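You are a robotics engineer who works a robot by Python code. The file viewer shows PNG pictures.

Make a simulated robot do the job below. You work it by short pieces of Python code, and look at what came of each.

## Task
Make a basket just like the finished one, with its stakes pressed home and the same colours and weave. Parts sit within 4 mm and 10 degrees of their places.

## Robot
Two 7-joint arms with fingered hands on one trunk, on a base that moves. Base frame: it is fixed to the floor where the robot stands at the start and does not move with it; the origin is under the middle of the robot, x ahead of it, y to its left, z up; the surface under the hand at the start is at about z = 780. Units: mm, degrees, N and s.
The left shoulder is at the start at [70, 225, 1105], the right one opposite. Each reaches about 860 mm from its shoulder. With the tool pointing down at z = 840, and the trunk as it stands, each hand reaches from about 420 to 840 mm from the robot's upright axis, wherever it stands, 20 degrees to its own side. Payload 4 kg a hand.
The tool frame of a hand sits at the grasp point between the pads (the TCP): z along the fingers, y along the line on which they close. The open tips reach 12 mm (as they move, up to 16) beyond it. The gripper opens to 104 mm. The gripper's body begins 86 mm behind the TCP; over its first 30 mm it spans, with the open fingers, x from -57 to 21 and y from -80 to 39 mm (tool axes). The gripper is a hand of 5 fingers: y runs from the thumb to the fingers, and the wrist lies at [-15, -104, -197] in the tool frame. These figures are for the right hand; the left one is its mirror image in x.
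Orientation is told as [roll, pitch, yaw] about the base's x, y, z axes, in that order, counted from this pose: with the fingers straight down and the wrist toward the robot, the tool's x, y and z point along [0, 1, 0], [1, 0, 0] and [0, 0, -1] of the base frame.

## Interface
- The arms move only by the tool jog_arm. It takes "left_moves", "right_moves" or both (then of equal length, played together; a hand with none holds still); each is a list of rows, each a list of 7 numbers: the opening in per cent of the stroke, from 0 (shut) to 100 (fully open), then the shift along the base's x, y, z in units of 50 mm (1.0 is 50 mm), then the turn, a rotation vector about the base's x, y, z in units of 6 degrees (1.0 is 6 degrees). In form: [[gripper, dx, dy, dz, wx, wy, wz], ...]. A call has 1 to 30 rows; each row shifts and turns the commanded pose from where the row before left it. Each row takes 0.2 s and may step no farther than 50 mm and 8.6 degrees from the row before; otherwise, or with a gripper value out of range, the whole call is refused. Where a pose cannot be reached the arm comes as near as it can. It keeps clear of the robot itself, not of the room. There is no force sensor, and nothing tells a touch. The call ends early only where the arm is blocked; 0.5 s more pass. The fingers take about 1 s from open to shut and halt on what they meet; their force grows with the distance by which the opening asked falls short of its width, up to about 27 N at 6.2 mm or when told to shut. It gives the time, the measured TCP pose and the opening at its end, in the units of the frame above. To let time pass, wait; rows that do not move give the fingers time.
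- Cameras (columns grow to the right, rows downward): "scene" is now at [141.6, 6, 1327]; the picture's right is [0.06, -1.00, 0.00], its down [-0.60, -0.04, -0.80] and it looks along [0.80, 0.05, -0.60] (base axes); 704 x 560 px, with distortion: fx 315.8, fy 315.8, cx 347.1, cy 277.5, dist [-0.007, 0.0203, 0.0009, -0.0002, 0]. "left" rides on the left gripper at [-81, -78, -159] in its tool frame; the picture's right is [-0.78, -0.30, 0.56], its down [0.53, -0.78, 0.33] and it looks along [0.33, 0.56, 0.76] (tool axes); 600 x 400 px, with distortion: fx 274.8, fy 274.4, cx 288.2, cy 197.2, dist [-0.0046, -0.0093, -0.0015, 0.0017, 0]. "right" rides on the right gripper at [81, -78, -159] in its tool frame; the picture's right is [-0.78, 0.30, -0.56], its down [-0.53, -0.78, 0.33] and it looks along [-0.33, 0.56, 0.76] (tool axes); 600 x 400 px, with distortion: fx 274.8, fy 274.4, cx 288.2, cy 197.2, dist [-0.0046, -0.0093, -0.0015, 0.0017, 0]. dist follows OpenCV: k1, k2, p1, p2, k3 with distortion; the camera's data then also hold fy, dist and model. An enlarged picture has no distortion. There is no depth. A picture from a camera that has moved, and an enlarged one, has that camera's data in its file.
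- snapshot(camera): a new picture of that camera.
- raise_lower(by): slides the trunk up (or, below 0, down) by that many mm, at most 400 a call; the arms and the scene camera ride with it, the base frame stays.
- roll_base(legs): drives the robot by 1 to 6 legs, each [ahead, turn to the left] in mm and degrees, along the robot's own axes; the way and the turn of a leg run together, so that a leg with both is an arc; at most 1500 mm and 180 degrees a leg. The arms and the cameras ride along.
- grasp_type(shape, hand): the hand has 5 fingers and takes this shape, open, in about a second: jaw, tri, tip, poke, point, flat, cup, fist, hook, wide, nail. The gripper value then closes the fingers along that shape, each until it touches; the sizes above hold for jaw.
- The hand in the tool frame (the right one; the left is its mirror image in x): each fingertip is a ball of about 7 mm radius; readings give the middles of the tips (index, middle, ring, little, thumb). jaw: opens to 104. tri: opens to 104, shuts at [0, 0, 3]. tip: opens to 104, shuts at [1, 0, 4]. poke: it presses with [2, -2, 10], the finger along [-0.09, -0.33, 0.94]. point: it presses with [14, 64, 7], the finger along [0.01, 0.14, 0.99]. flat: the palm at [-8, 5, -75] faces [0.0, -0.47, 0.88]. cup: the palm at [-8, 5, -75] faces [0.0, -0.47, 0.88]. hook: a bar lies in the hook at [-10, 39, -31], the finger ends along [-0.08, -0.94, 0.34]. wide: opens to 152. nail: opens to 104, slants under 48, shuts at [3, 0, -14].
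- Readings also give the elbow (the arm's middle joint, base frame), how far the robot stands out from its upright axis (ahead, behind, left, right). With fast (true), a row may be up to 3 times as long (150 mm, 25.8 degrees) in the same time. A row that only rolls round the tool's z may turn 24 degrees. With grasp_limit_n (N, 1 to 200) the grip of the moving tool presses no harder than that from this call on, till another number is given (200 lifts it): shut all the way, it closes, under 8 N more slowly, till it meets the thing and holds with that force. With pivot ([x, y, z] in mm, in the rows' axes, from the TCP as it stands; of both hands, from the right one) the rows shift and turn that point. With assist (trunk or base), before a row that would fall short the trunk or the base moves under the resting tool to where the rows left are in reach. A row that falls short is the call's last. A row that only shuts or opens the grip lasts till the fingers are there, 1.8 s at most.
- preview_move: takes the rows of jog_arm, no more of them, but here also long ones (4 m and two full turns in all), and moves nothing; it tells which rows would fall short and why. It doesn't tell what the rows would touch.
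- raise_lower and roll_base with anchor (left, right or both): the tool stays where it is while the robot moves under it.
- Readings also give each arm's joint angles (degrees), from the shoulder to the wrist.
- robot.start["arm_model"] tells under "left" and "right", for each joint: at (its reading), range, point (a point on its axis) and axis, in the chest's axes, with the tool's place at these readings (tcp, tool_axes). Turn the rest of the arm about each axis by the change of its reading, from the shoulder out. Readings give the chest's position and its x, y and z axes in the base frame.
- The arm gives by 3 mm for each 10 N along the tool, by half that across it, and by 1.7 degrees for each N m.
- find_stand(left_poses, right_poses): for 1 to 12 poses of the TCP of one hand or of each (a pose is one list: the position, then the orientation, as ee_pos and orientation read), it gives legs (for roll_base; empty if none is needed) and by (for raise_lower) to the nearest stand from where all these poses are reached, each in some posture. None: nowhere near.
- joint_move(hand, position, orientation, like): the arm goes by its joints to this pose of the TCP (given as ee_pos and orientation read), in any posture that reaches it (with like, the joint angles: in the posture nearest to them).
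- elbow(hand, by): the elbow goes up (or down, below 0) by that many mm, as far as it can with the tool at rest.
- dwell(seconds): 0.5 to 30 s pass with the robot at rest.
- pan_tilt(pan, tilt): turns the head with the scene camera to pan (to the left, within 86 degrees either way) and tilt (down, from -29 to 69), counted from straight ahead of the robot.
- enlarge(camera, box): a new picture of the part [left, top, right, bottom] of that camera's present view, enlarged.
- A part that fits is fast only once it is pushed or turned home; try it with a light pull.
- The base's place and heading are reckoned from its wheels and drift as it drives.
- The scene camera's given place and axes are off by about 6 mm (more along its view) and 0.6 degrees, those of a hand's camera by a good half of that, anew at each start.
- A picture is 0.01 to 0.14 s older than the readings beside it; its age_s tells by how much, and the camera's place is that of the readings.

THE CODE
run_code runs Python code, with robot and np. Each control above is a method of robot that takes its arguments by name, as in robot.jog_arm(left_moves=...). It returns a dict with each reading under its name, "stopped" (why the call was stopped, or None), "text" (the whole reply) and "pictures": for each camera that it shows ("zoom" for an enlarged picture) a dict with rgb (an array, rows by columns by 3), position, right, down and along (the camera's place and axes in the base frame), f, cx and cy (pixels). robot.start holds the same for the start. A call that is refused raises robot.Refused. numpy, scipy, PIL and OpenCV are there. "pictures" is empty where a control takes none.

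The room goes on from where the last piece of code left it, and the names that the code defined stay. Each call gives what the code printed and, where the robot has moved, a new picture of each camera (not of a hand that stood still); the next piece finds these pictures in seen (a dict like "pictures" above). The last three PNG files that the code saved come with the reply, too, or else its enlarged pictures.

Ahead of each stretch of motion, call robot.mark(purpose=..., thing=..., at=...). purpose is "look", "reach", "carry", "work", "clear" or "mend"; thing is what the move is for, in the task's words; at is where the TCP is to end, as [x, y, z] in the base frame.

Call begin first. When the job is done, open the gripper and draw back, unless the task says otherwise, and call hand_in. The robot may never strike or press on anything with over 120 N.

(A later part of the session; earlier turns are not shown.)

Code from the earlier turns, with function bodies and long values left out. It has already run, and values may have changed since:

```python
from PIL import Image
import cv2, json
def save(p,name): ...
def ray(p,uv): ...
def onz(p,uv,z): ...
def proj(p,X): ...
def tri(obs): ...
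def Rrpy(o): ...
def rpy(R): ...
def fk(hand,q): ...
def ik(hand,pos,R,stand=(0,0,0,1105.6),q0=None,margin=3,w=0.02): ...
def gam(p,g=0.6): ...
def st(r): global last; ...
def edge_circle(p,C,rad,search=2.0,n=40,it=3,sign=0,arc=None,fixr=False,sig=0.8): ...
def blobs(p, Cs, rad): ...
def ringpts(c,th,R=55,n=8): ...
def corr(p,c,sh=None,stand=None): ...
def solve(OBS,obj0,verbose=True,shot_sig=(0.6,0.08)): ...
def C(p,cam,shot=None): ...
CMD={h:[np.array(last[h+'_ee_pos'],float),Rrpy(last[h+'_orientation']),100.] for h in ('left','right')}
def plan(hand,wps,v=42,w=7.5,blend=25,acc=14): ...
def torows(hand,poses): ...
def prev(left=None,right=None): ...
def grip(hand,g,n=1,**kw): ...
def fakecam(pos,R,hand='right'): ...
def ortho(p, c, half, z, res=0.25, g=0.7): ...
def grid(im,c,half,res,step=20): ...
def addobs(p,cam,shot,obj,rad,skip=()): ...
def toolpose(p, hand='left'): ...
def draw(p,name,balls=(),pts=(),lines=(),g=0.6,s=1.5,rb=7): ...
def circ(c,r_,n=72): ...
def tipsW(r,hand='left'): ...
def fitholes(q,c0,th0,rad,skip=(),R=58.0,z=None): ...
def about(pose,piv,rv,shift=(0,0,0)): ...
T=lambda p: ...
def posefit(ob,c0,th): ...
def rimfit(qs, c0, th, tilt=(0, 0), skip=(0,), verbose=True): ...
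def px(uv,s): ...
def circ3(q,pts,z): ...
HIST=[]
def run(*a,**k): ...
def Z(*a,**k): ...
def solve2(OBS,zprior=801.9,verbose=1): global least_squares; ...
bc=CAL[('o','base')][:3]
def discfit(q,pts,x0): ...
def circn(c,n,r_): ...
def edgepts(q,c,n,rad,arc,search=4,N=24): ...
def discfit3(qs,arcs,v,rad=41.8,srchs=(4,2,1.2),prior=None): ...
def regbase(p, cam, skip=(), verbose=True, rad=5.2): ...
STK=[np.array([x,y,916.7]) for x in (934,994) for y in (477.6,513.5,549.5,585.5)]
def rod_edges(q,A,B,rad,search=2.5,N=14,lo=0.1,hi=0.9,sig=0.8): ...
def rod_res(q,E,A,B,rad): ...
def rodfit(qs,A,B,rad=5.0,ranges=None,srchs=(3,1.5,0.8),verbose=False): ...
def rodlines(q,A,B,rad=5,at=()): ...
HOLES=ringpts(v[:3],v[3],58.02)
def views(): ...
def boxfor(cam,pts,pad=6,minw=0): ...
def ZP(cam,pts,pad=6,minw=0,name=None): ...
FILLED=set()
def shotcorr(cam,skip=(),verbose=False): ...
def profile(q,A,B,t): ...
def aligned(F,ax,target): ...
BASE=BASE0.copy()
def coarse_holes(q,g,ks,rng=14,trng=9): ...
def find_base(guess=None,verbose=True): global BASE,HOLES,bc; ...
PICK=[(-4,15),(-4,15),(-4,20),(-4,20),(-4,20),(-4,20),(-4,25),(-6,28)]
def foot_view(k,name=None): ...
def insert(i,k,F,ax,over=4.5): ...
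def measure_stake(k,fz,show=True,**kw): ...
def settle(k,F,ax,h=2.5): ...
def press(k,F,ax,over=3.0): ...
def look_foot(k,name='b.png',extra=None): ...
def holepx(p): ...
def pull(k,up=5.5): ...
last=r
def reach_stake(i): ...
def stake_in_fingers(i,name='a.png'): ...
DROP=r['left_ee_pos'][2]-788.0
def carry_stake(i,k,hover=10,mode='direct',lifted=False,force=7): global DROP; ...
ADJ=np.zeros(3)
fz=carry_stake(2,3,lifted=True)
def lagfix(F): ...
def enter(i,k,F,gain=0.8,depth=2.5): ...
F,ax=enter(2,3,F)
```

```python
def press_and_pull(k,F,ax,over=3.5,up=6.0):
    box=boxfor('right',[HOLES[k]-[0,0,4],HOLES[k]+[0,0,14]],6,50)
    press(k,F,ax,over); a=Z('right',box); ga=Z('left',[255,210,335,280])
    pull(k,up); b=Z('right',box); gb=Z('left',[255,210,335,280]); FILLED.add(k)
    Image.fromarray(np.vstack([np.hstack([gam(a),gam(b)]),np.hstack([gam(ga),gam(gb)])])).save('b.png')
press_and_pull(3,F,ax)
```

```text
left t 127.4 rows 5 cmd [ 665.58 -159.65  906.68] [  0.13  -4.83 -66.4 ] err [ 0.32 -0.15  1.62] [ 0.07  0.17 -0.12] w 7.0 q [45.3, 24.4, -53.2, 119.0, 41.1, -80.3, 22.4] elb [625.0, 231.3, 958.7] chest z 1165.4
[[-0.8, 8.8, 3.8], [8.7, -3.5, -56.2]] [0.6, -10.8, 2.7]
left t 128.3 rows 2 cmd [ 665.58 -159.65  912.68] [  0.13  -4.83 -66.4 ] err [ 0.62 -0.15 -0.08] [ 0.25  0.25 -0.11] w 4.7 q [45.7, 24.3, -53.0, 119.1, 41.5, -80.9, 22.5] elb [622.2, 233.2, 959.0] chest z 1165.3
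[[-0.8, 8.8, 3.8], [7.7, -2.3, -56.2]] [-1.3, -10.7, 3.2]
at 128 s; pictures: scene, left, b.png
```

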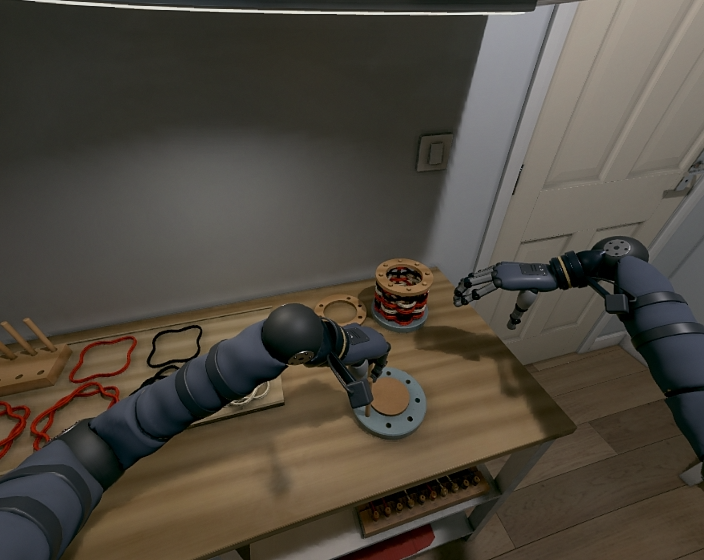

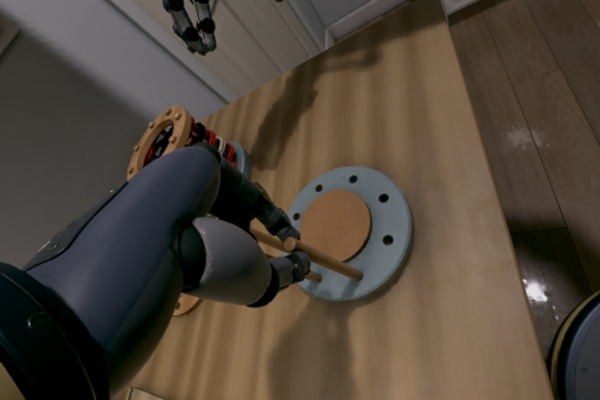

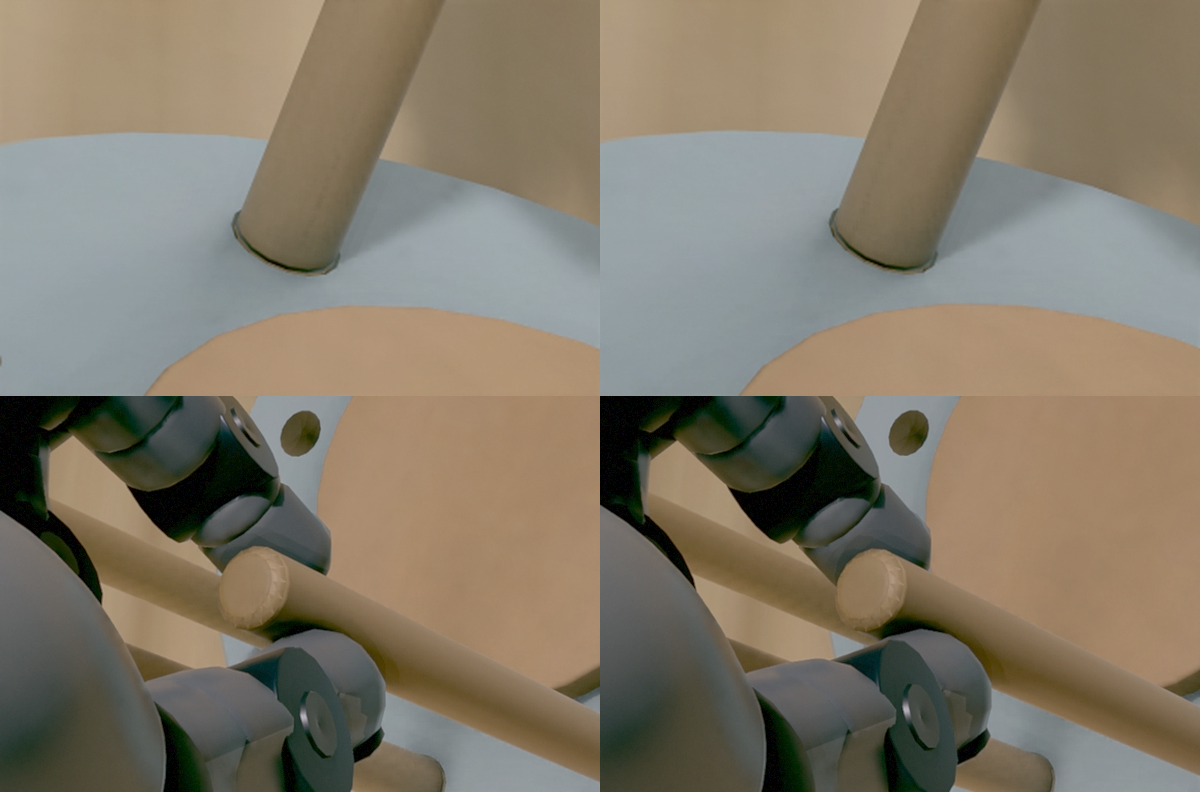

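```python
def release_stake(i):
    robot.mark(purpose='clear',thing='stake %d'%(i+1),at=np.r_[CMD['left'][0][:2],948].tolist())
    grip('left',26,quiet=True,grasp_limit_n=200)
release_stake(2); r=reach_stake(3); ADJ=stake_in_fingers(3); q=find_base()
```

```text
left t 135.4 rows 25 cmd [933.16 586.92 910.5 ] [-0. -4. 20.] err [ 0.34  1.18 -0.5 ] [-0.26  0.12  0.09] w 25.8 q [19.6, 75.9, -8.8, 55.8, 66.1, -51.5, 10.5] elb [520.6, 478.0, 1097.7] chest z 1167.6
[0.3, 20.8, 3.5] [1.0, -21.7, 3.0]
stake top - pinch point [ 0.39 -0.68  0.  ] in tool [-0.77  0.13  0.01] 0.06 TCP z 909.6
base [ 687.27 -213.31  -21.38] holes 5 0.04 moved [  6.57 -20.81  -8.23] disc [1.14 0.1  8.  ] 0.09
at 135 s; pictures: scene, left, a.png
```

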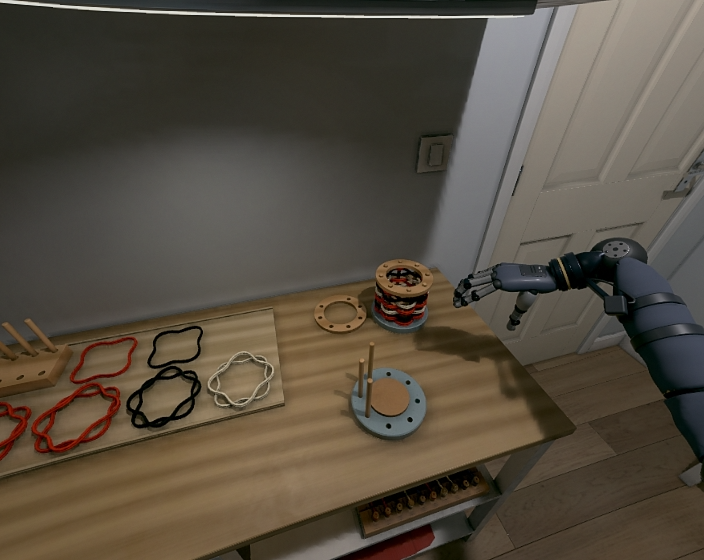

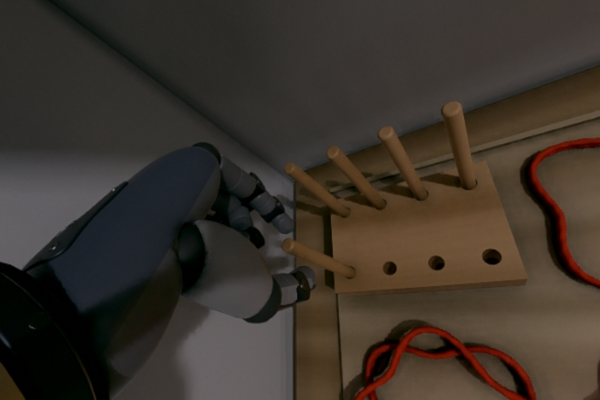

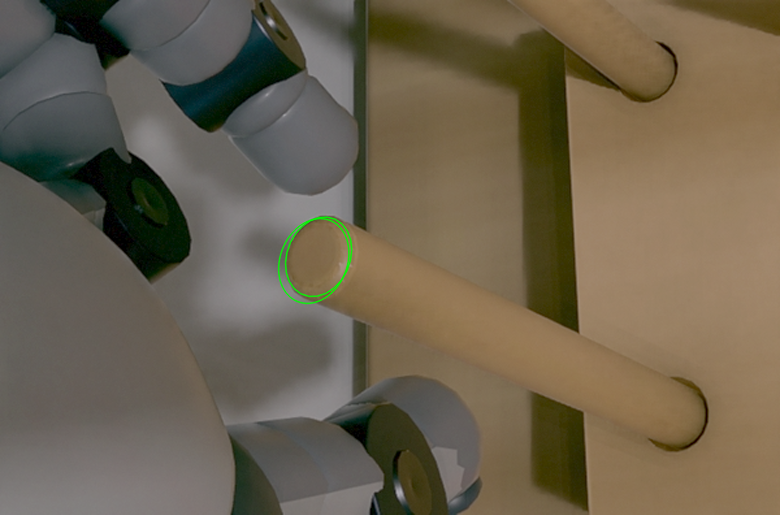

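```python
def approach(i,k,mode):
    fz=carry_stake(i,k,hover=6.5,mode=mode); F,ax=measure_stake(k,fz); Fl=lagfix(F)
    for n in range(2):
        if np.hypot(*(Fl-HOLES[k])[:2])<1.6 and np.degrees(np.hypot(*ax[:2]))<1.3: break
        if np.hypot(*(F-HOLES[k])[:2])>8 or F[2]<803: print('look first'); return F,ax
        F,ax=settle(k,Fl,ax,min(3.2,F[2]-802.9)); Fl=F
    else:
        if np.hypot(*(Fl-HOLES[k])[:2])>1.6: print('look first'); return F,ax
    return enter(i,k,Fl-[0,0.4,0])
F,ax=approach(3,0,'round')
```

```text
left t 136.7 rows 1 cmd [933.16 586.92 910.5 ] [-0. -4. 20.] err [ 0.14  1.18 -0.3 ] [-0.16  0.15  0.09] w 5.9 q [19.6, 76.0, -8.8, 55.9, 66.0, -51.5, 10.6] elb [517.7, 481.0, 1096.5] chest z 1167.6
left t 143.2 rows 28 cmd [ 742.32 -234.56  930.62] [  0.    -4.   -66.38] err [-1.72  0.06 -0.12] [-0.08  0.18  0.16] w 2.7 q [55.4, 12.7, -52.3, 95.0, 44.9, -76.9, 13.6] elb [647.0, 158.1, 992.1] chest z 1166.2
[-1.4, 8.1, 3.9] [-0.3, -11.5, 2.8]
foot-hole [-1.38 -4.89  7.48] tilt [-1.64  2.62] 0.098 lines [[13.7, 2.1], [14.1, 4.2], [14.5, 3.1]]
left t 144.2 rows 4 cmd [ 746.   -234.87  926.05] [ -0.45  -0.95 -66.36] err [-1.6  -1.43 -1.55] [0.26 0.28 0.16] w 2.0 q [56.9, 11.2, -52.8, 91.1, 46.4, -78.7, 12.5] elb [649.8, 146.1, 997.5] chest z 1166.2
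foot-hole [-2.39  5.04  1.6 ] tilt [ 0.97 -3.02] 0.153 lines [[8.7, 0.9], [11.3, 3.8], [11.5, 3.3]]
left t 145.1 rows 4 cmd [ 746.31 -233.45  925.29] [ -0.77  -4.1  -66.34] err [ 0.59 -0.85 -1.39] [0.17 0.11 0.14] w 2.2 q [55.1, 12.7, -52.0, 93.4, 45.5, -75.8, 12.4] elb [645.6, 159.6, 989.6] chest z 1166.2
foot-hole [-0.72  4.63  1.52] tilt [ 0.84 -2.36] 0.095 lines [[13.7, 2.3], [13.9, 3.6], [14.0, 3.5]]
look first
at 145 s; pictures: scene, left, a.png
```

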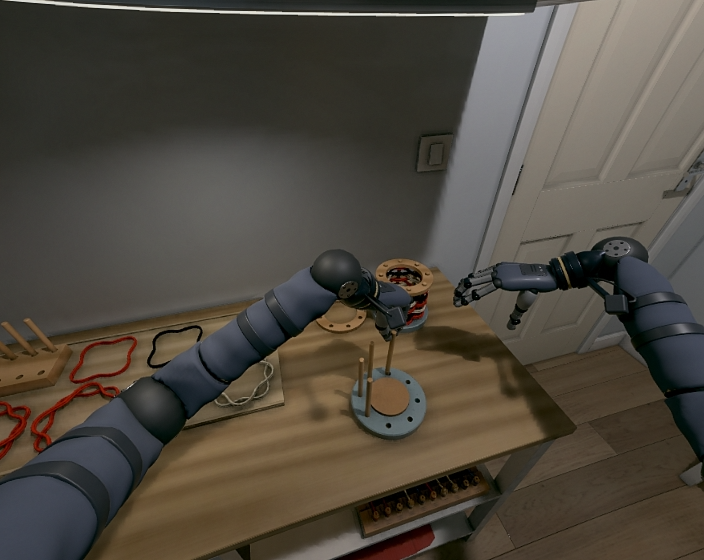

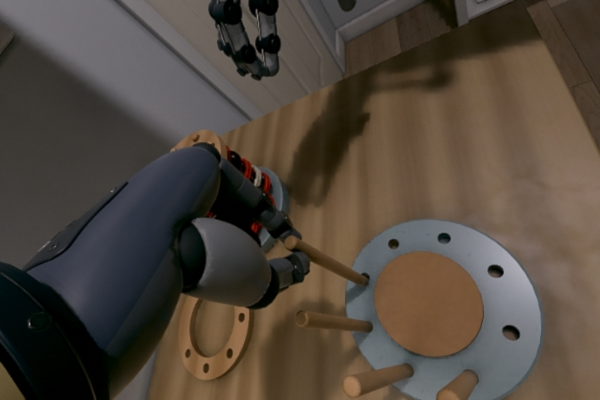

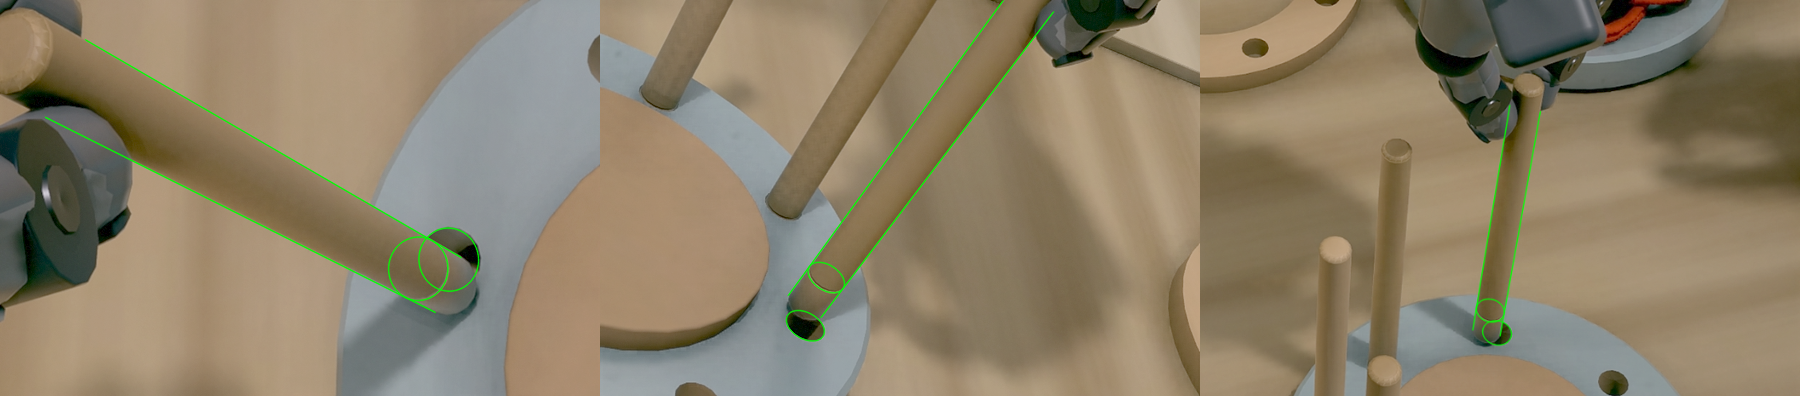

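```python
import inspect
print(CMD['left'][0], rpy(CMD['left'][1]), CMD['left'][2])
Z('left',[255,210,335,280],'a.png')
```

```text
[ 746.31 -233.45  925.29] [ -0.77  -4.1  -66.34] 0
at 145 s; pictures: a.png
```

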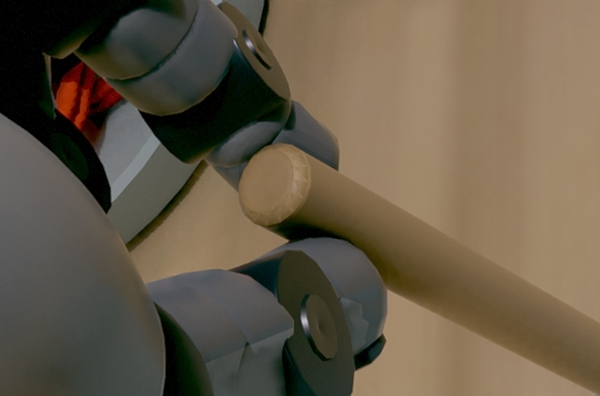

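```python
F,ax=measure_stake(0,HOLES[0][2]+1.5)
print(last['left_ee_pos'],last['left_orientation'],last['left_fingertips'], last['left_gripper'] if 'left_gripper' in last else [k for k in last])
for cam in ['left','right','scene']:
    p=robot.snapshot(camera=cam)['pictures'][cam]; Image.fromarray(p['rgb']).save(cam+'.png')
Image.fromarray(np.vstack([np.array(Image.open('left.png')),np.array(Image.open('right.png'))])).save('c.png')
```

```text
foot-hole [-0.65  4.55  1.5 ] tilt [ 0.83 -2.28] 0.103 lines [[12.5, 2.3], [13.0, 3.8], [13.0, 3.5]]
[746.9, -234.3, 923.9] [-0.8, -3.9, -66.2] [[-0.4, 8.2, 5.2], [8.0, -3.1, -53.9], [25.0, -5.8, -61.5], [36.0, -7.2, -67.6], [0.6, -10.3, 3.2]] ['stopped', 'text', 'time', 'left_ee_pos', 'left_orientation', 'left_width', 'left_shape', 'left_fingertips', 'left_joint angles', 'left_elbow', 'right_ee_pos', 'right_orientation', 'right_width', 'right_shape', 'right_fingertips', 'right_joint angles', 'right_elbow', "left joints allow a turn about the tool's z of", 'trunk travel left (down, up)', 'robot x, y, heading', 'stands out', 'chest position', 'chest axes', 'head pan, tilt', 'pictures']
at 145 s; pictures: right.png, scene.png, c.png
```

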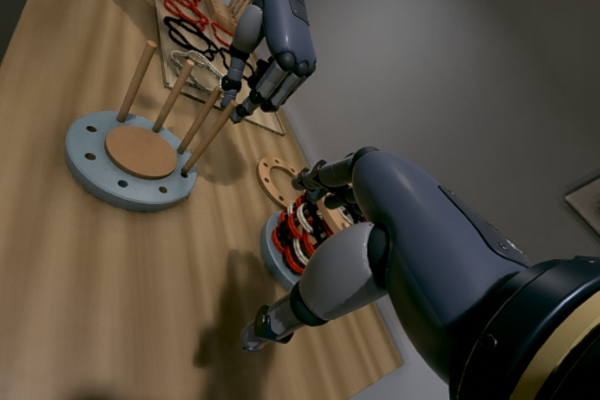

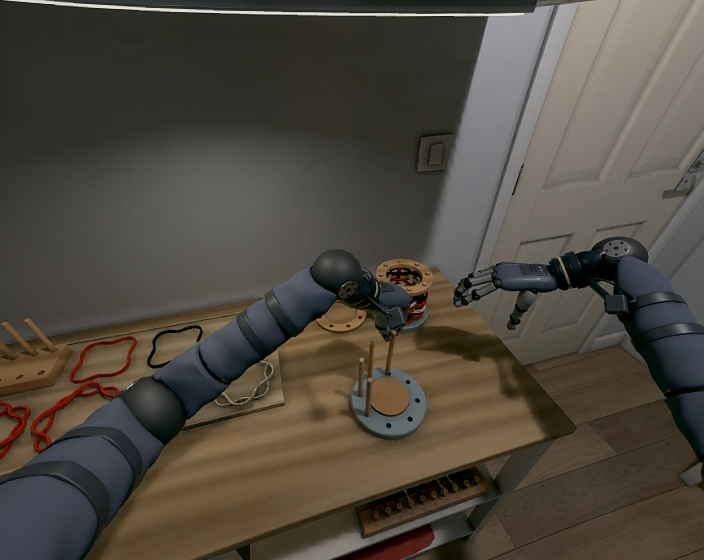

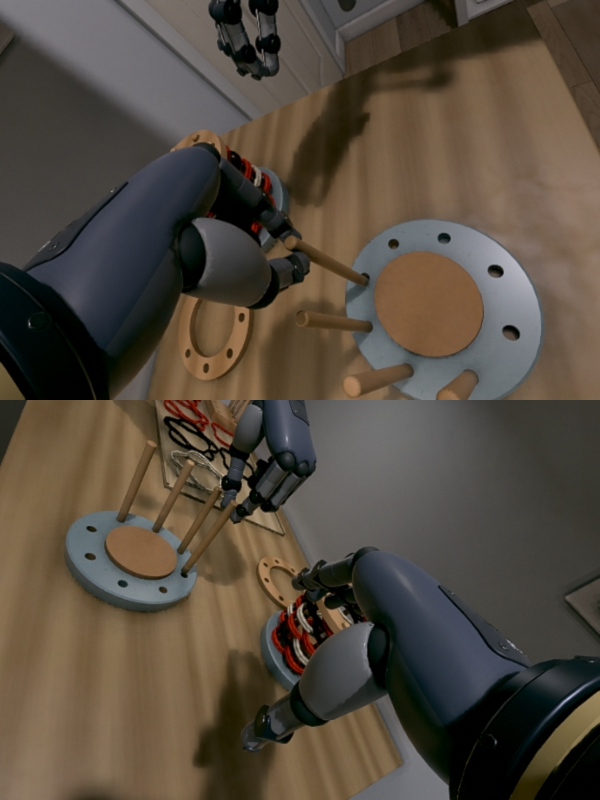

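```python
ims=[]
for c in ['right','left','scene']:
    p=ZP(c,[HOLES[0]-[0,0,6],HOLES[0]+[0,0,22]],6,40); ims.append(cv2.resize(gam(p['rgb']),(600,int(600*p['rgb'].shape[0]/p['rgb'].shape[1])))[:396])
Image.fromarray(np.hstack(ims)).save('b.png')
print(DROP, last['left_width'])
```

```text
Traceback (most recent call last):
  File "code92", line 3, in <module>
    p=ZP(c,[HOLES[0]-[0,0,6],HOLES[0]+[0,0,22]],6,40); ims.append(cv2.resize(gam(p['rgb']),(600,int(600*p['rgb'].shape[0]/p['rgb'].shape[1])))[:396])
                                                                             ~~~^^^^^^^^^^
  File "code6", line 2, in gam
    def gam(p,g=0.6): return (255*(p['rgb']/255.)**g).astype(np.uint8)
                                   ~^^^^^^^
IndexError: only integers, slices (`:`), ellipsis (`...`), numpy.newaxis (`None`) and integer or boolean arrays are valid indices
at 145 s; pictures: 522_zoom.png
```

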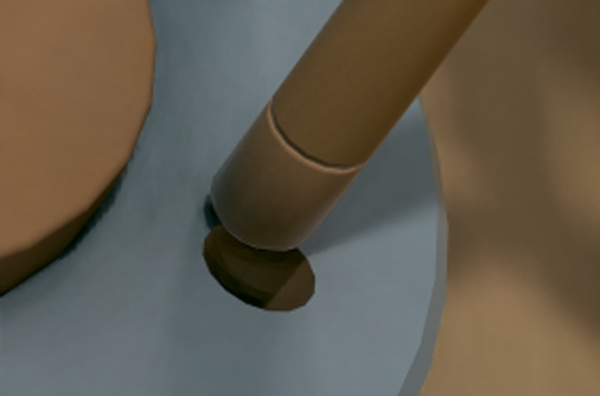

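```python
ims=[]
for c in ['right','left','scene']:
    p=ZP(c,[HOLES[0]-[0,0,6],HOLES[0]+[0,0,22]],6,40); ims.append(cv2.resize(gam(p),(600,int(600*p['rgb'].shape[0]/p['rgb'].shape[1])))[:396])
Image.fromarray(np.hstack(ims)).save('b.png')
print(DROP, last['left_width'])
for h in HIST[-5:]: print(type(h), (h['left_ee_pos'],h['left_orientation'],h['left_width'],h['left_fingertips'][0],h['left_fingertips'][4]) if isinstance(h,dict) else str(h)[:300])
```

```text
122.20000000000005 2.2
<class 'dict'> ([933.5, 588.1, 910.0], [-0.2, -3.8, 20.1], 25.8, [0.3, 20.8, 3.5], [1.0, -21.7, 3.0])
<class 'dict'> ([933.3, 588.1, 910.2], [-0.1, -3.8, 20.1], 5.9, [-1.3, 7.0, 3.6], [0.2, -12.0, 2.7])
<class 'dict'> ([740.6, -234.5, 930.5], [-0.2, -4.0, -66.2], 2.7, [-1.4, 8.1, 3.9], [-0.3, -11.5, 2.8])
<class 'dict'> ([744.4, -236.3, 924.5], [-0.6, -0.6, -66.2], 2.0, [-0.4, 8.2, 5.2], [0.6, -10.3, 3.2])
<class 'dict'> ([746.9, -234.3, 923.9], [-0.8, -3.9, -66.2], 2.2, [-0.4, 8.2, 5.2], [0.6, -10.3, 3.2])
at 145 s; pictures: b.png
```

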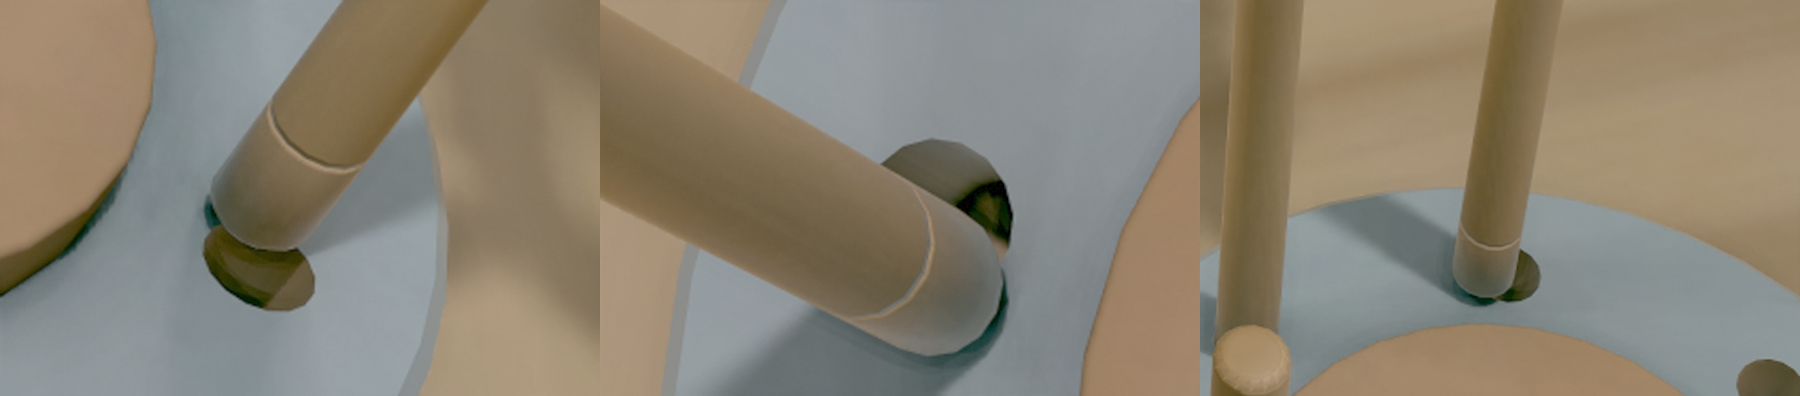

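```python
p0=CMD['left'][0].copy(); R=CMD['left'][1]
p1=p0+[0.5,-4.0,3.0]
robot.mark(purpose='carry',thing='stake 4',at=p1.tolist())
run([(p0+[0,-0.5,2.5],R,0),(p0+[0.3,-2.5,3.0],R,0),(p1,R,0)])
F,ax=measure_stake(0,HOLES[0][2]+3.5)
```

```text
left t 146.1 rows 3 cmd [ 746.81 -237.45  928.29] [ -0.77  -4.1  -66.34] err [-0.71 -1.25 -0.19] [0.13 0.2  0.13] w 1.1 q [55.6, 12.0, -52.1, 92.9, 45.5, -76.2, 12.6] elb [647.3, 152.3, 992.1] chest z 1166.2
foot-hole [-0.85 -1.54  5.2 ] tilt [ 0.38 -1.04] 0.08 lines [[14.5, 2.3], [14.7, 4.1], [15.0, 3.5]]
at 146 s; pictures: scene, left, a.png
```

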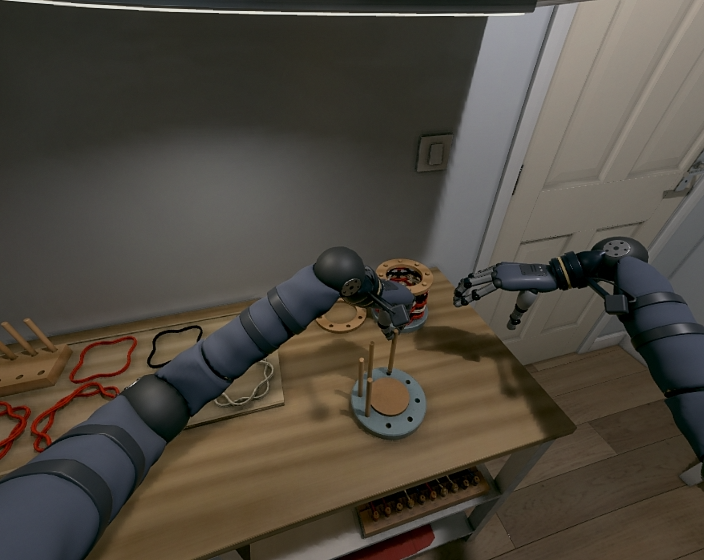

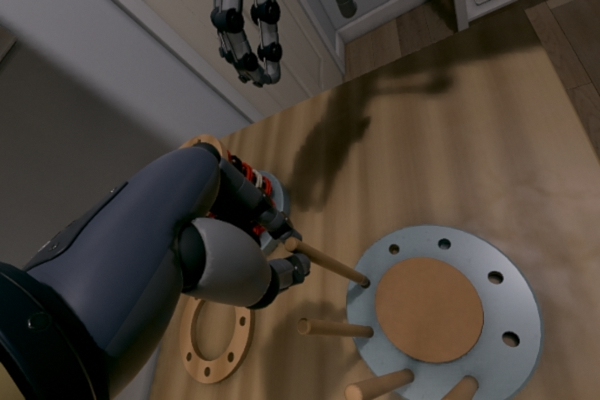

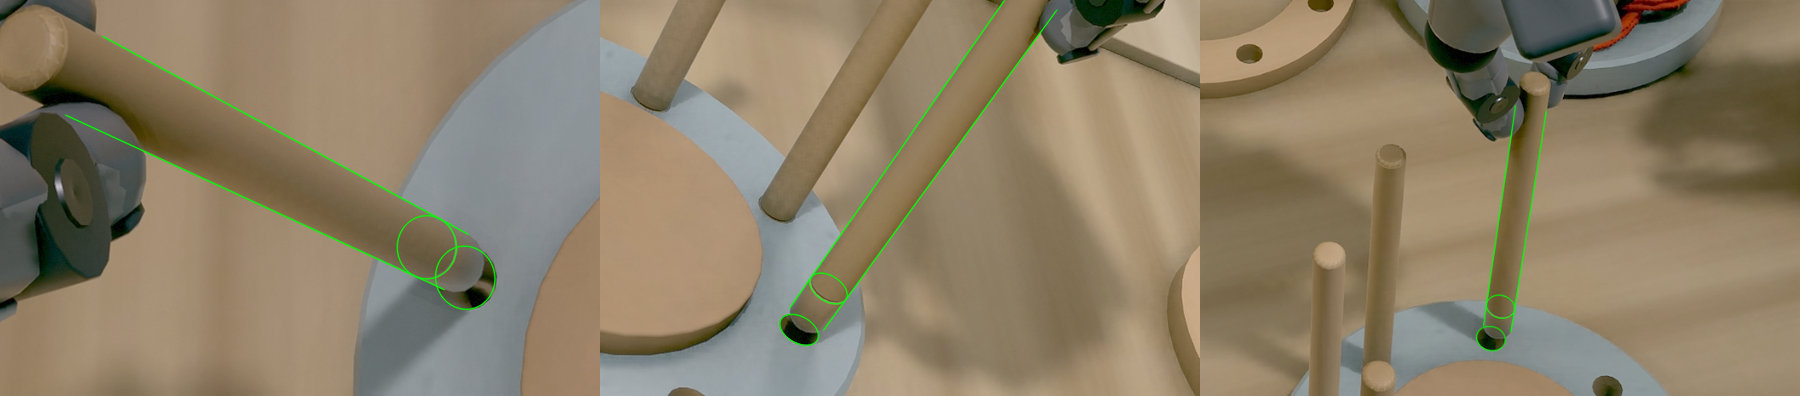

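```python
F,ax=enter(3,0,lagfix(F)-[0,0.4,0.6]); print(last['left_fingertips'][0],last['left_fingertips'][4])
```

```text
left t 147.2 rows 4 cmd [ 746.97 -236.15  920.85] [ -0.77  -4.1  -66.34] err [-1.17  0.25  1.25] [0.13 0.2  0.13] w 1.3 q [54.8, 12.4, -52.3, 92.9, 45.2, -75.3, 12.3] elb [648.2, 154.3, 987.1] chest z 1166.1
foot-hole [-0.43  0.4  -3.2 ] tilt [ 0.33 -0.93] 0.084 lines [[12.0, 2.1], [12.3, 4.0], [12.6, 3.4]]
[-0.9, 7.6, 5.2] [0.6, -11.8, 3.1]
at 147 s; pictures: scene, left, a.png
```

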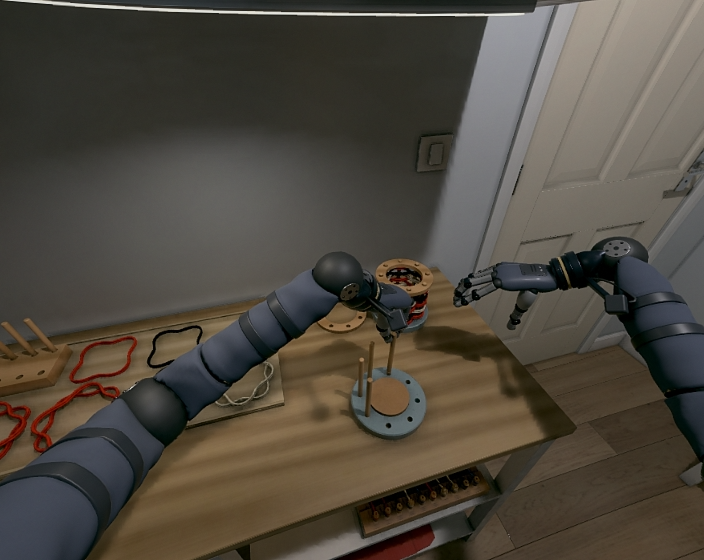

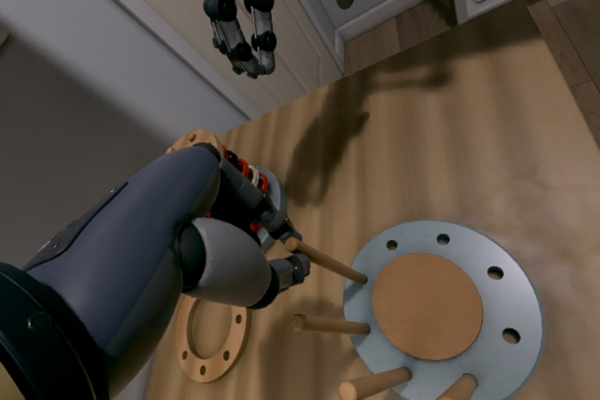

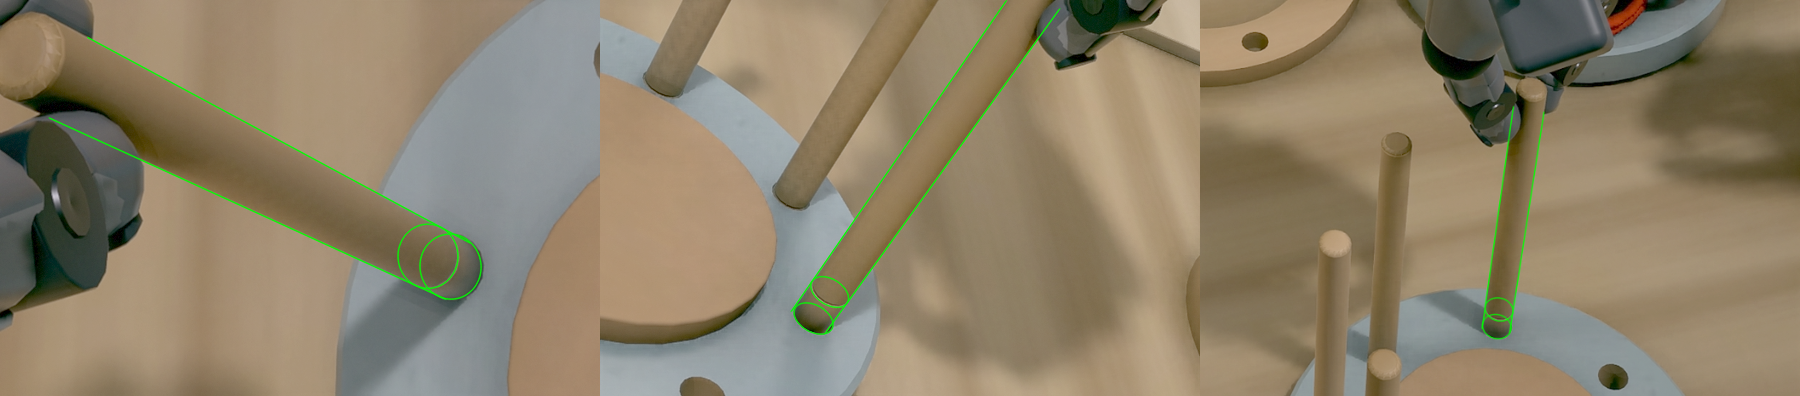

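```python
press_and_pull(0,F+[0,0,0.6],ax)
```

```text
left t 148.7 rows 5 cmd [ 746.85 -235.32  905.95] [ -0.77  -4.1  -66.34] err [ 0.05 -0.68  1.55] [0.17 0.11 0.14] w 2.1 q [53.4, 12.7, -52.7, 92.5, 44.4, -73.8, 11.8] elb [643.1, 158.2, 980.6] chest z 1166.2
[[-2.2, 6.0, 4.4], [7.8, -2.1, -57.1]] [2.0, -10.5, 2.9]
left t 149.6 rows 2 cmd [ 746.85 -235.32  911.95] [ -0.77  -4.1  -66.34] err [ 0.25 -0.48 -1.75] [0.22 0.24 0.23] w 2.3 q [53.8, 12.7, -52.6, 92.7, 44.6, -74.3, 12.0] elb [642.2, 158.2, 982.8] chest z 1166.2
[[-2.5, 3.6, 2.8], [8.4, -2.5, -57.9]] [0.3, -5.8, 1.4]
at 150 s; pictures: scene, left, b.png
```

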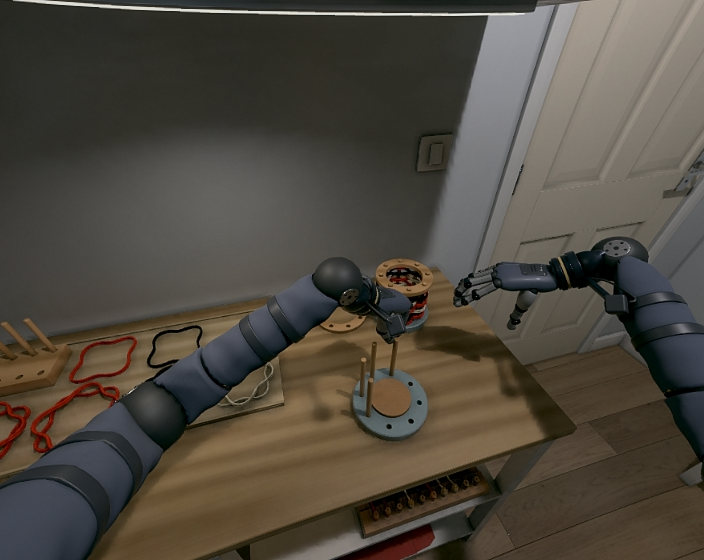

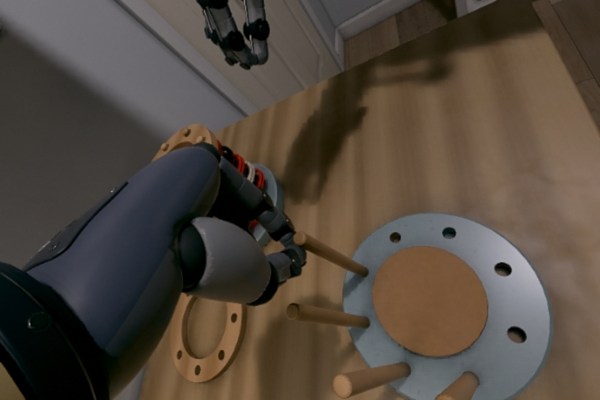

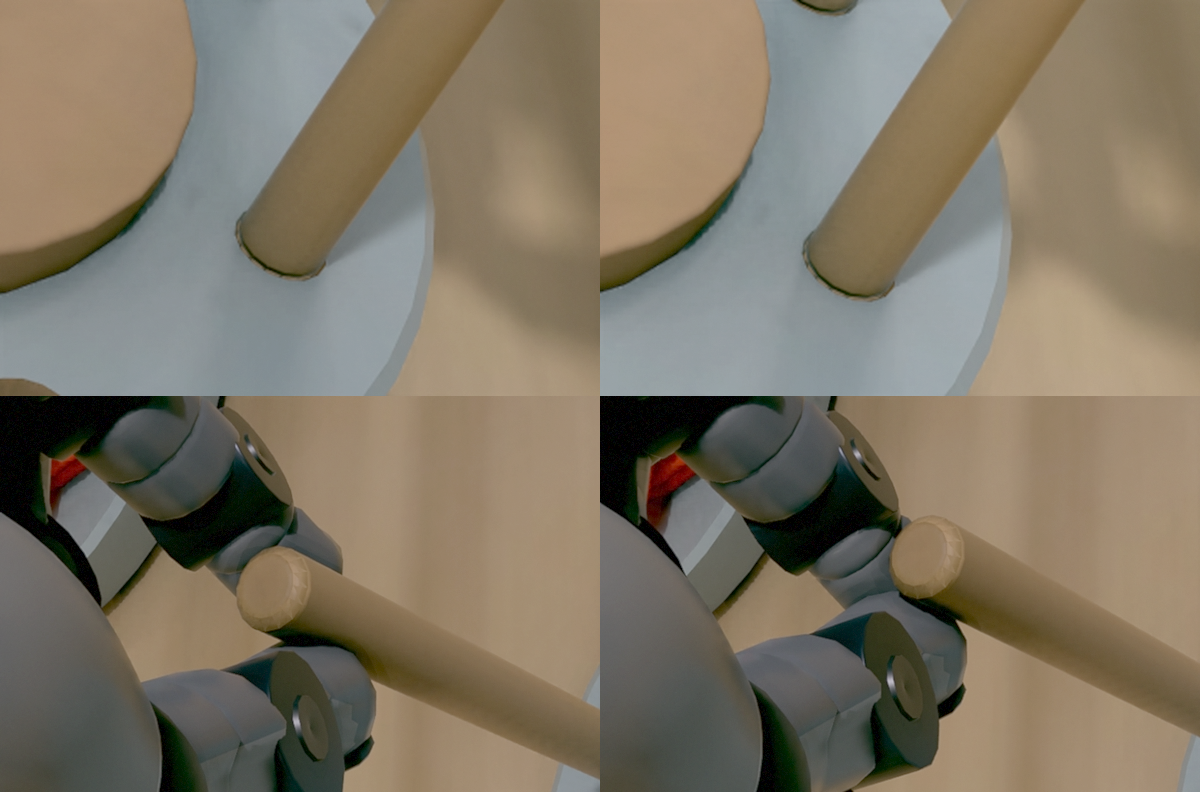

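```python
T=[(h['time'],h['left_width'],h['left_fingertips'][0],h['left_fingertips'][4]) for h in HIST if isinstance(h,dict) and h.get('left_shape')=='tip']
for t in T: print(t)
a=np.array([[*t[2],*t[3]] for t in T]); print(a.mean(0))
```

```text
(115.3, 27.2, [-0.5, 21.2, 4.1], [-0.2, -20.6, 2.7])
(117.0, 5.2, [-1.7, 9.0, 4.5], [-0.3, -9.5, 3.4])
(118.3, 5.2, [-1.7, 9.0, 4.5], [-0.5, -11.4, 3.0])
(123.8, 4.9, [-0.8, 8.8, 3.8], [-0.5, -11.4, 3.0])
(124.9, 4.9, [-0.8, 8.8, 3.8], [-0.5, -11.4, 3.0])
(125.9, 4.1, [-0.8, 8.8, 3.8], [-0.5, -11.4, 3.0])
(127.4, 7.0, [-0.8, 8.8, 3.8], [0.6, -10.8, 2.7])
(128.3, 4.7, [-0.8, 8.8, 3.8], [-1.3, -10.7, 3.2])
(130.0, 25.8, [0.3, 20.8, 3.5], [1.0, -21.7, 3.0])
(135.4, 25.8, [0.3, 20.8, 3.5], [1.0, -21.7, 3.0])
(136.7, 5.9, [-1.3, 7.0, 3.6], [0.2, -12.0, 2.7])
(143.2, 2.7, [-1.4, 8.1, 3.9], [-0.3, -11.5, 2.8])
(144.2, 2.0, [-0.4, 8.2, 5.2], [0.6, -10.3, 3.2])
(145.1, 2.2, [-0.4, 8.2, 5.2], [0.6, -10.3, 3.2])
(146.1, 1.1, [-0.9, 7.6, 5.2], [0.6, -11.8, 3.1])
(147.2, 1.3, [-0.9, 7.6, 5.2], [0.6, -11.8, 3.1])
(148.7, 2.1, [-2.2, 6.0, 4.4], [2.0, -10.5, 2.9])
(149.6, 2.3, [-2.5, 3.6, 2.8], [0.3, -5.8, 1.4])
[ -0.96  10.06   4.14   0.19 -12.48   2.91]
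at 150 s; pictures: none, as the robot has not moved
```

```python
PP=np.array([-0.1,-0.7,3.5])
def reach_stake(i):
    R=Rrpy([0,*PICK[i]]); G=np.r_[STK[i][:2]+[-1.0,0.4],910.5]-PP[0]*np.r_[R[:2,0],0]-PP[1]*np.r_[R[:2,1],0]; p=CMD['left'][0]
    robot.mark(purpose='reach',thing='stake %d'%(i+1),at=G.tolist())
    up=[] if p[2]>935 else [(np.r_[p[:2],948],None,None,22)]
    r=run(plan('left',up+[(np.r_[p[:2]+[15,45],962],None,min(CMD['left'][2],70),48),(G+[-6,-20,50],R,26,48),(G+[0,0,26],None,None,20),(G,None,None,11)],blend=16),grasp_limit_n=200)
    print(r['left_fingertips'][0],r['left_fingertips'][4]); return r
def stake_in_fingers(i,name='a.png'):
    p=Z('left',[250,200,350,290]); q=C(p,'left'); tp,tR=toolpose(p)
    c=tp+tR@PP; c[2]=916.2
    best=None
    for dx in (-2,0,2):
        for dy in (-2,0,2):
            e=edge_circle(q,c+[dx,dy,0],4.7,1.5,n=30,fixr=True,arc=(-10,150))
            if e is not None and (best is None or e[2]<best[2]): best=e
    d=best[0]-c; print('stake top - pinch point',d,'in tool',tR.T@d,round(best[2],2),'TCP z',tp[2].round(1))
    draw(q,name,lines=[circ(c,5),circ(best[0],4.7)[::3]],s=1.3); return d
release_stake(3); reach_stake(4); ADJ=stake_in_fingers(4); q=find_base(BASE+[-1,-4,0])
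draw(q,'b.png',lines=[circ(h,5.2) for h in HOLES],s=1.3)
```

```text
left t 155.9 rows 24 cmd [993.62 478.33 910.5 ] [-0. -4. 20.] err [ 0.48  0.07 -2.7 ] [ 0.15  0.16 -0.09] w 26.7 q [38.5, 63.0, -16.5, 59.9, 44.9, -61.1, 21.5] elb [570.6, 430.1, 1059.1] chest z 1166.1
[-0.1, 20.6, 3.9] [-0.4, -20.1, 2.7]
stake top - pinch point [ 0.38 -1.8   0.  ] in tool [-1.82 -0.25 -0.02] 0.08 TCP z 908.1
base [ 684.55 -215.78  -23.82] holes 4 0.02 moved [  3.84 -23.27 -10.67] disc [1.07 0.04 8.  ] 0.1
at 156 s; pictures: scene, left, a.png, b.png
```

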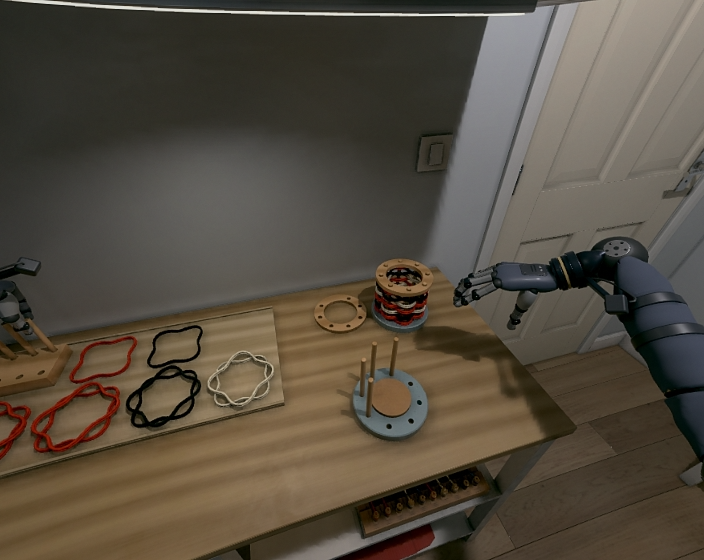

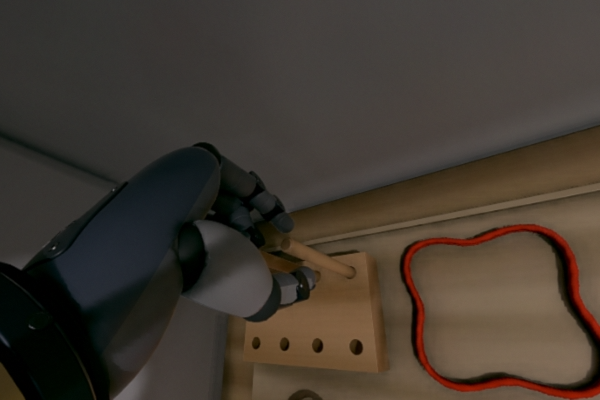

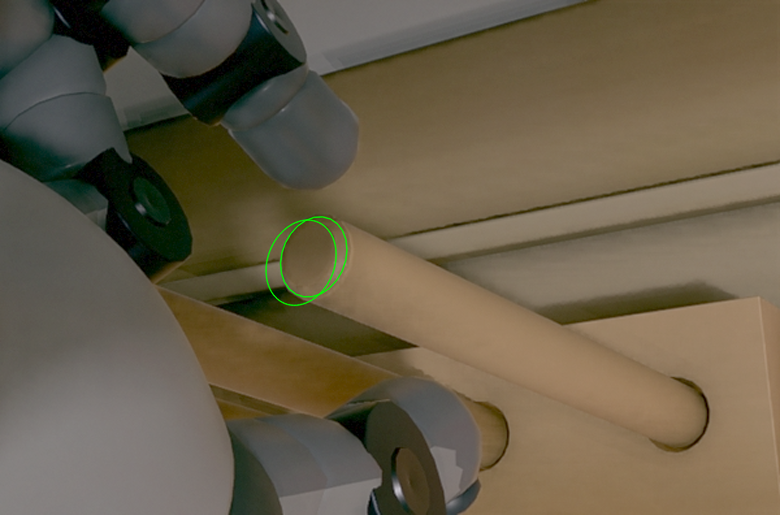

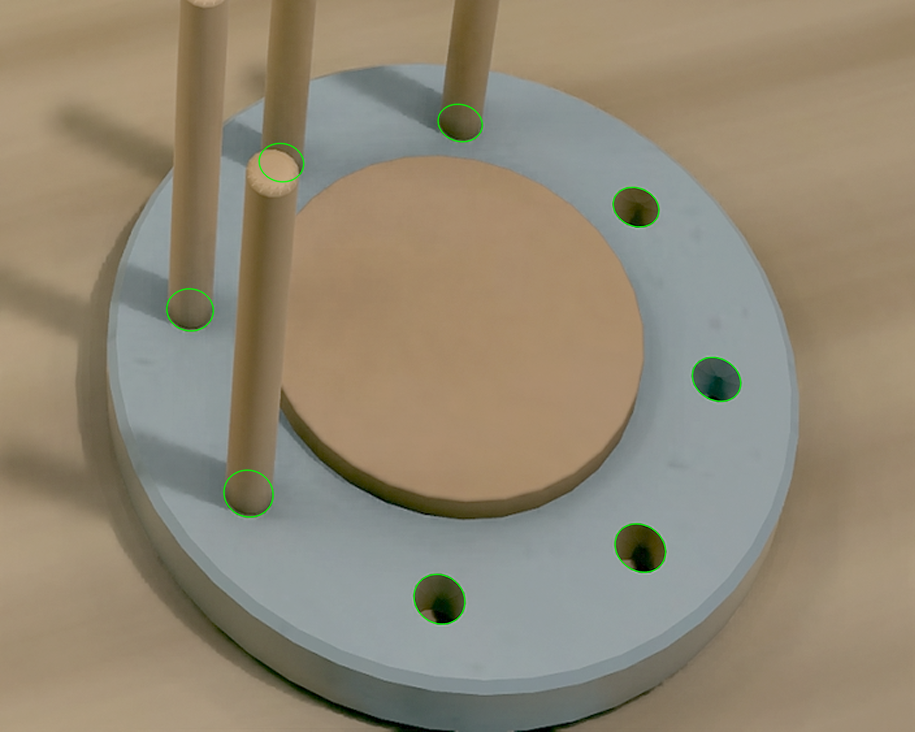

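```python
def carry_stake(i,k,hover=10,mode='direct',force=7):
    global DROP
    R=CMD['left'][1]; p=CMD['left'][0].copy()
    dz=910.5-last['left_ee_pos'][2]; adj=np.r_[ADJ[:2] if np.hypot(*ADJ[:2])>0.7 else [0,0],0.4*dz if abs(dz)>1.5 else 0]; p=p+adj
    r=run(([(p,R,CMD['left'][2])] if adj.any() else [])+[(p,R,0)],grasp_limit_n=force); DROP=r['left_ee_pos'][2]-788.0
    w=[(p+[0,0,38],None,None,15)]
    yaw=BASE[2]-45; Ri=Rrpy([0,PICK[i][0],yaw]); G=HOLES[k]+[0,0,DROP+hover]-PP[0]*np.r_[Ri[:2,0],0]-PP[1]*np.r_[Ri[:2,1],0]
    robot.mark(purpose='carry',thing='stake %d'%(i+1),at=(G-[0,0,hover+14]).tolist())
    w+=[(p+[-35,-50,56],None,None,35)]
    if mode=='direct': w+=[(G+[3,14,18],Ri,None,44)]
    elif mode=='round':
        u=(HOLES[k]-bc)/58; w+=[(G+u*45+[0,30,22],Ri,None,44),(G+[0,0,12],None,None,20)]
    else: w+=[(G+[30,130,135],Rrpy([0,PICK[i][0],yaw+12]),None,44),(G+[0,0,130],Ri,None,36),(G+[0,0,25],None,None,30)]
    rows=plan('left',w+[(G,None,None,9)],blend=18 if mode!='over' else 22,acc=11)
    r=run(rows); print(r['left_fingertips'][0],r['left_fingertips'][4])
    return r['left_ee_pos'][2]-DROP
# check of the path's clearance to the standing stakes (foot is below their tops)
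def pathclear(i,k):
    u=(HOLES[k]-bc)/58; G=HOLES[k]; P=np.array([STK[i]+[-35,-50,0],G+u*45+[0,30,0],G])[:,:2]
    pts=np.vstack([np.linspace(P[j],P[j+1],200) for j in range(2)])
    return {j:round(np.linalg.norm(pts-HOLES[j][:2],axis=1).min(),1) for j in FILLED}
print(pathclear(4,4), HOLES[4])
```

```text
{0: np.float64(116.0), 1: np.float64(107.2), 2: np.float64(82.1), 3: np.float64(44.3)} [ 631.47 -192.34  801.92]
at 156 s; pictures: none, as the robot has not moved
```

```python
fz=carry_stake(4,4,hover=7,mode='round'); print(fz-801.92); F,ax=measure_stake(4,fz); print(lagfix(F)-HOLES[4])
Z('left',[255,210,335,280],'b.png')
```

```text
left t 157.4 rows 2 cmd [994.   476.53 911.58] [-0. -4. 20.] err [ 0.2   0.47 -2.38] [ 0.15  0.16 -0.09] w 6.1 q [38.8, 62.9, -16.6, 60.2, 44.6, -61.5, 21.8] elb [573.9, 432.7, 1055.7] chest z 1166.1
left t 163.4 rows 27 cmd [ 631.81 -192.96  930.12] [ -0.    -4.   -68.82] err [ 0.99 -0.44  0.98] [-0.11  0.28 -0.  ] w 4.1 q [49.2, 17.4, -55.9, 118.7, 40.7, -85.4, 26.0] elb [637.0, 188.9, 963.7] chest z 1164.7
[-1.1, 9.4, 3.5] [-0.5, -9.1, 3.3]
7.980000000000018
foot-hole [ 0.15 -1.99  6.08] tilt [ 0.47 -0.3 ] 0.154 lines [[11.0, 3.1], [11.1, 4.1], [11.2, 3.6]]
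[-0.04 -2.07  5.84]
at 163 s; pictures: scene, left, a.png, b.png
```

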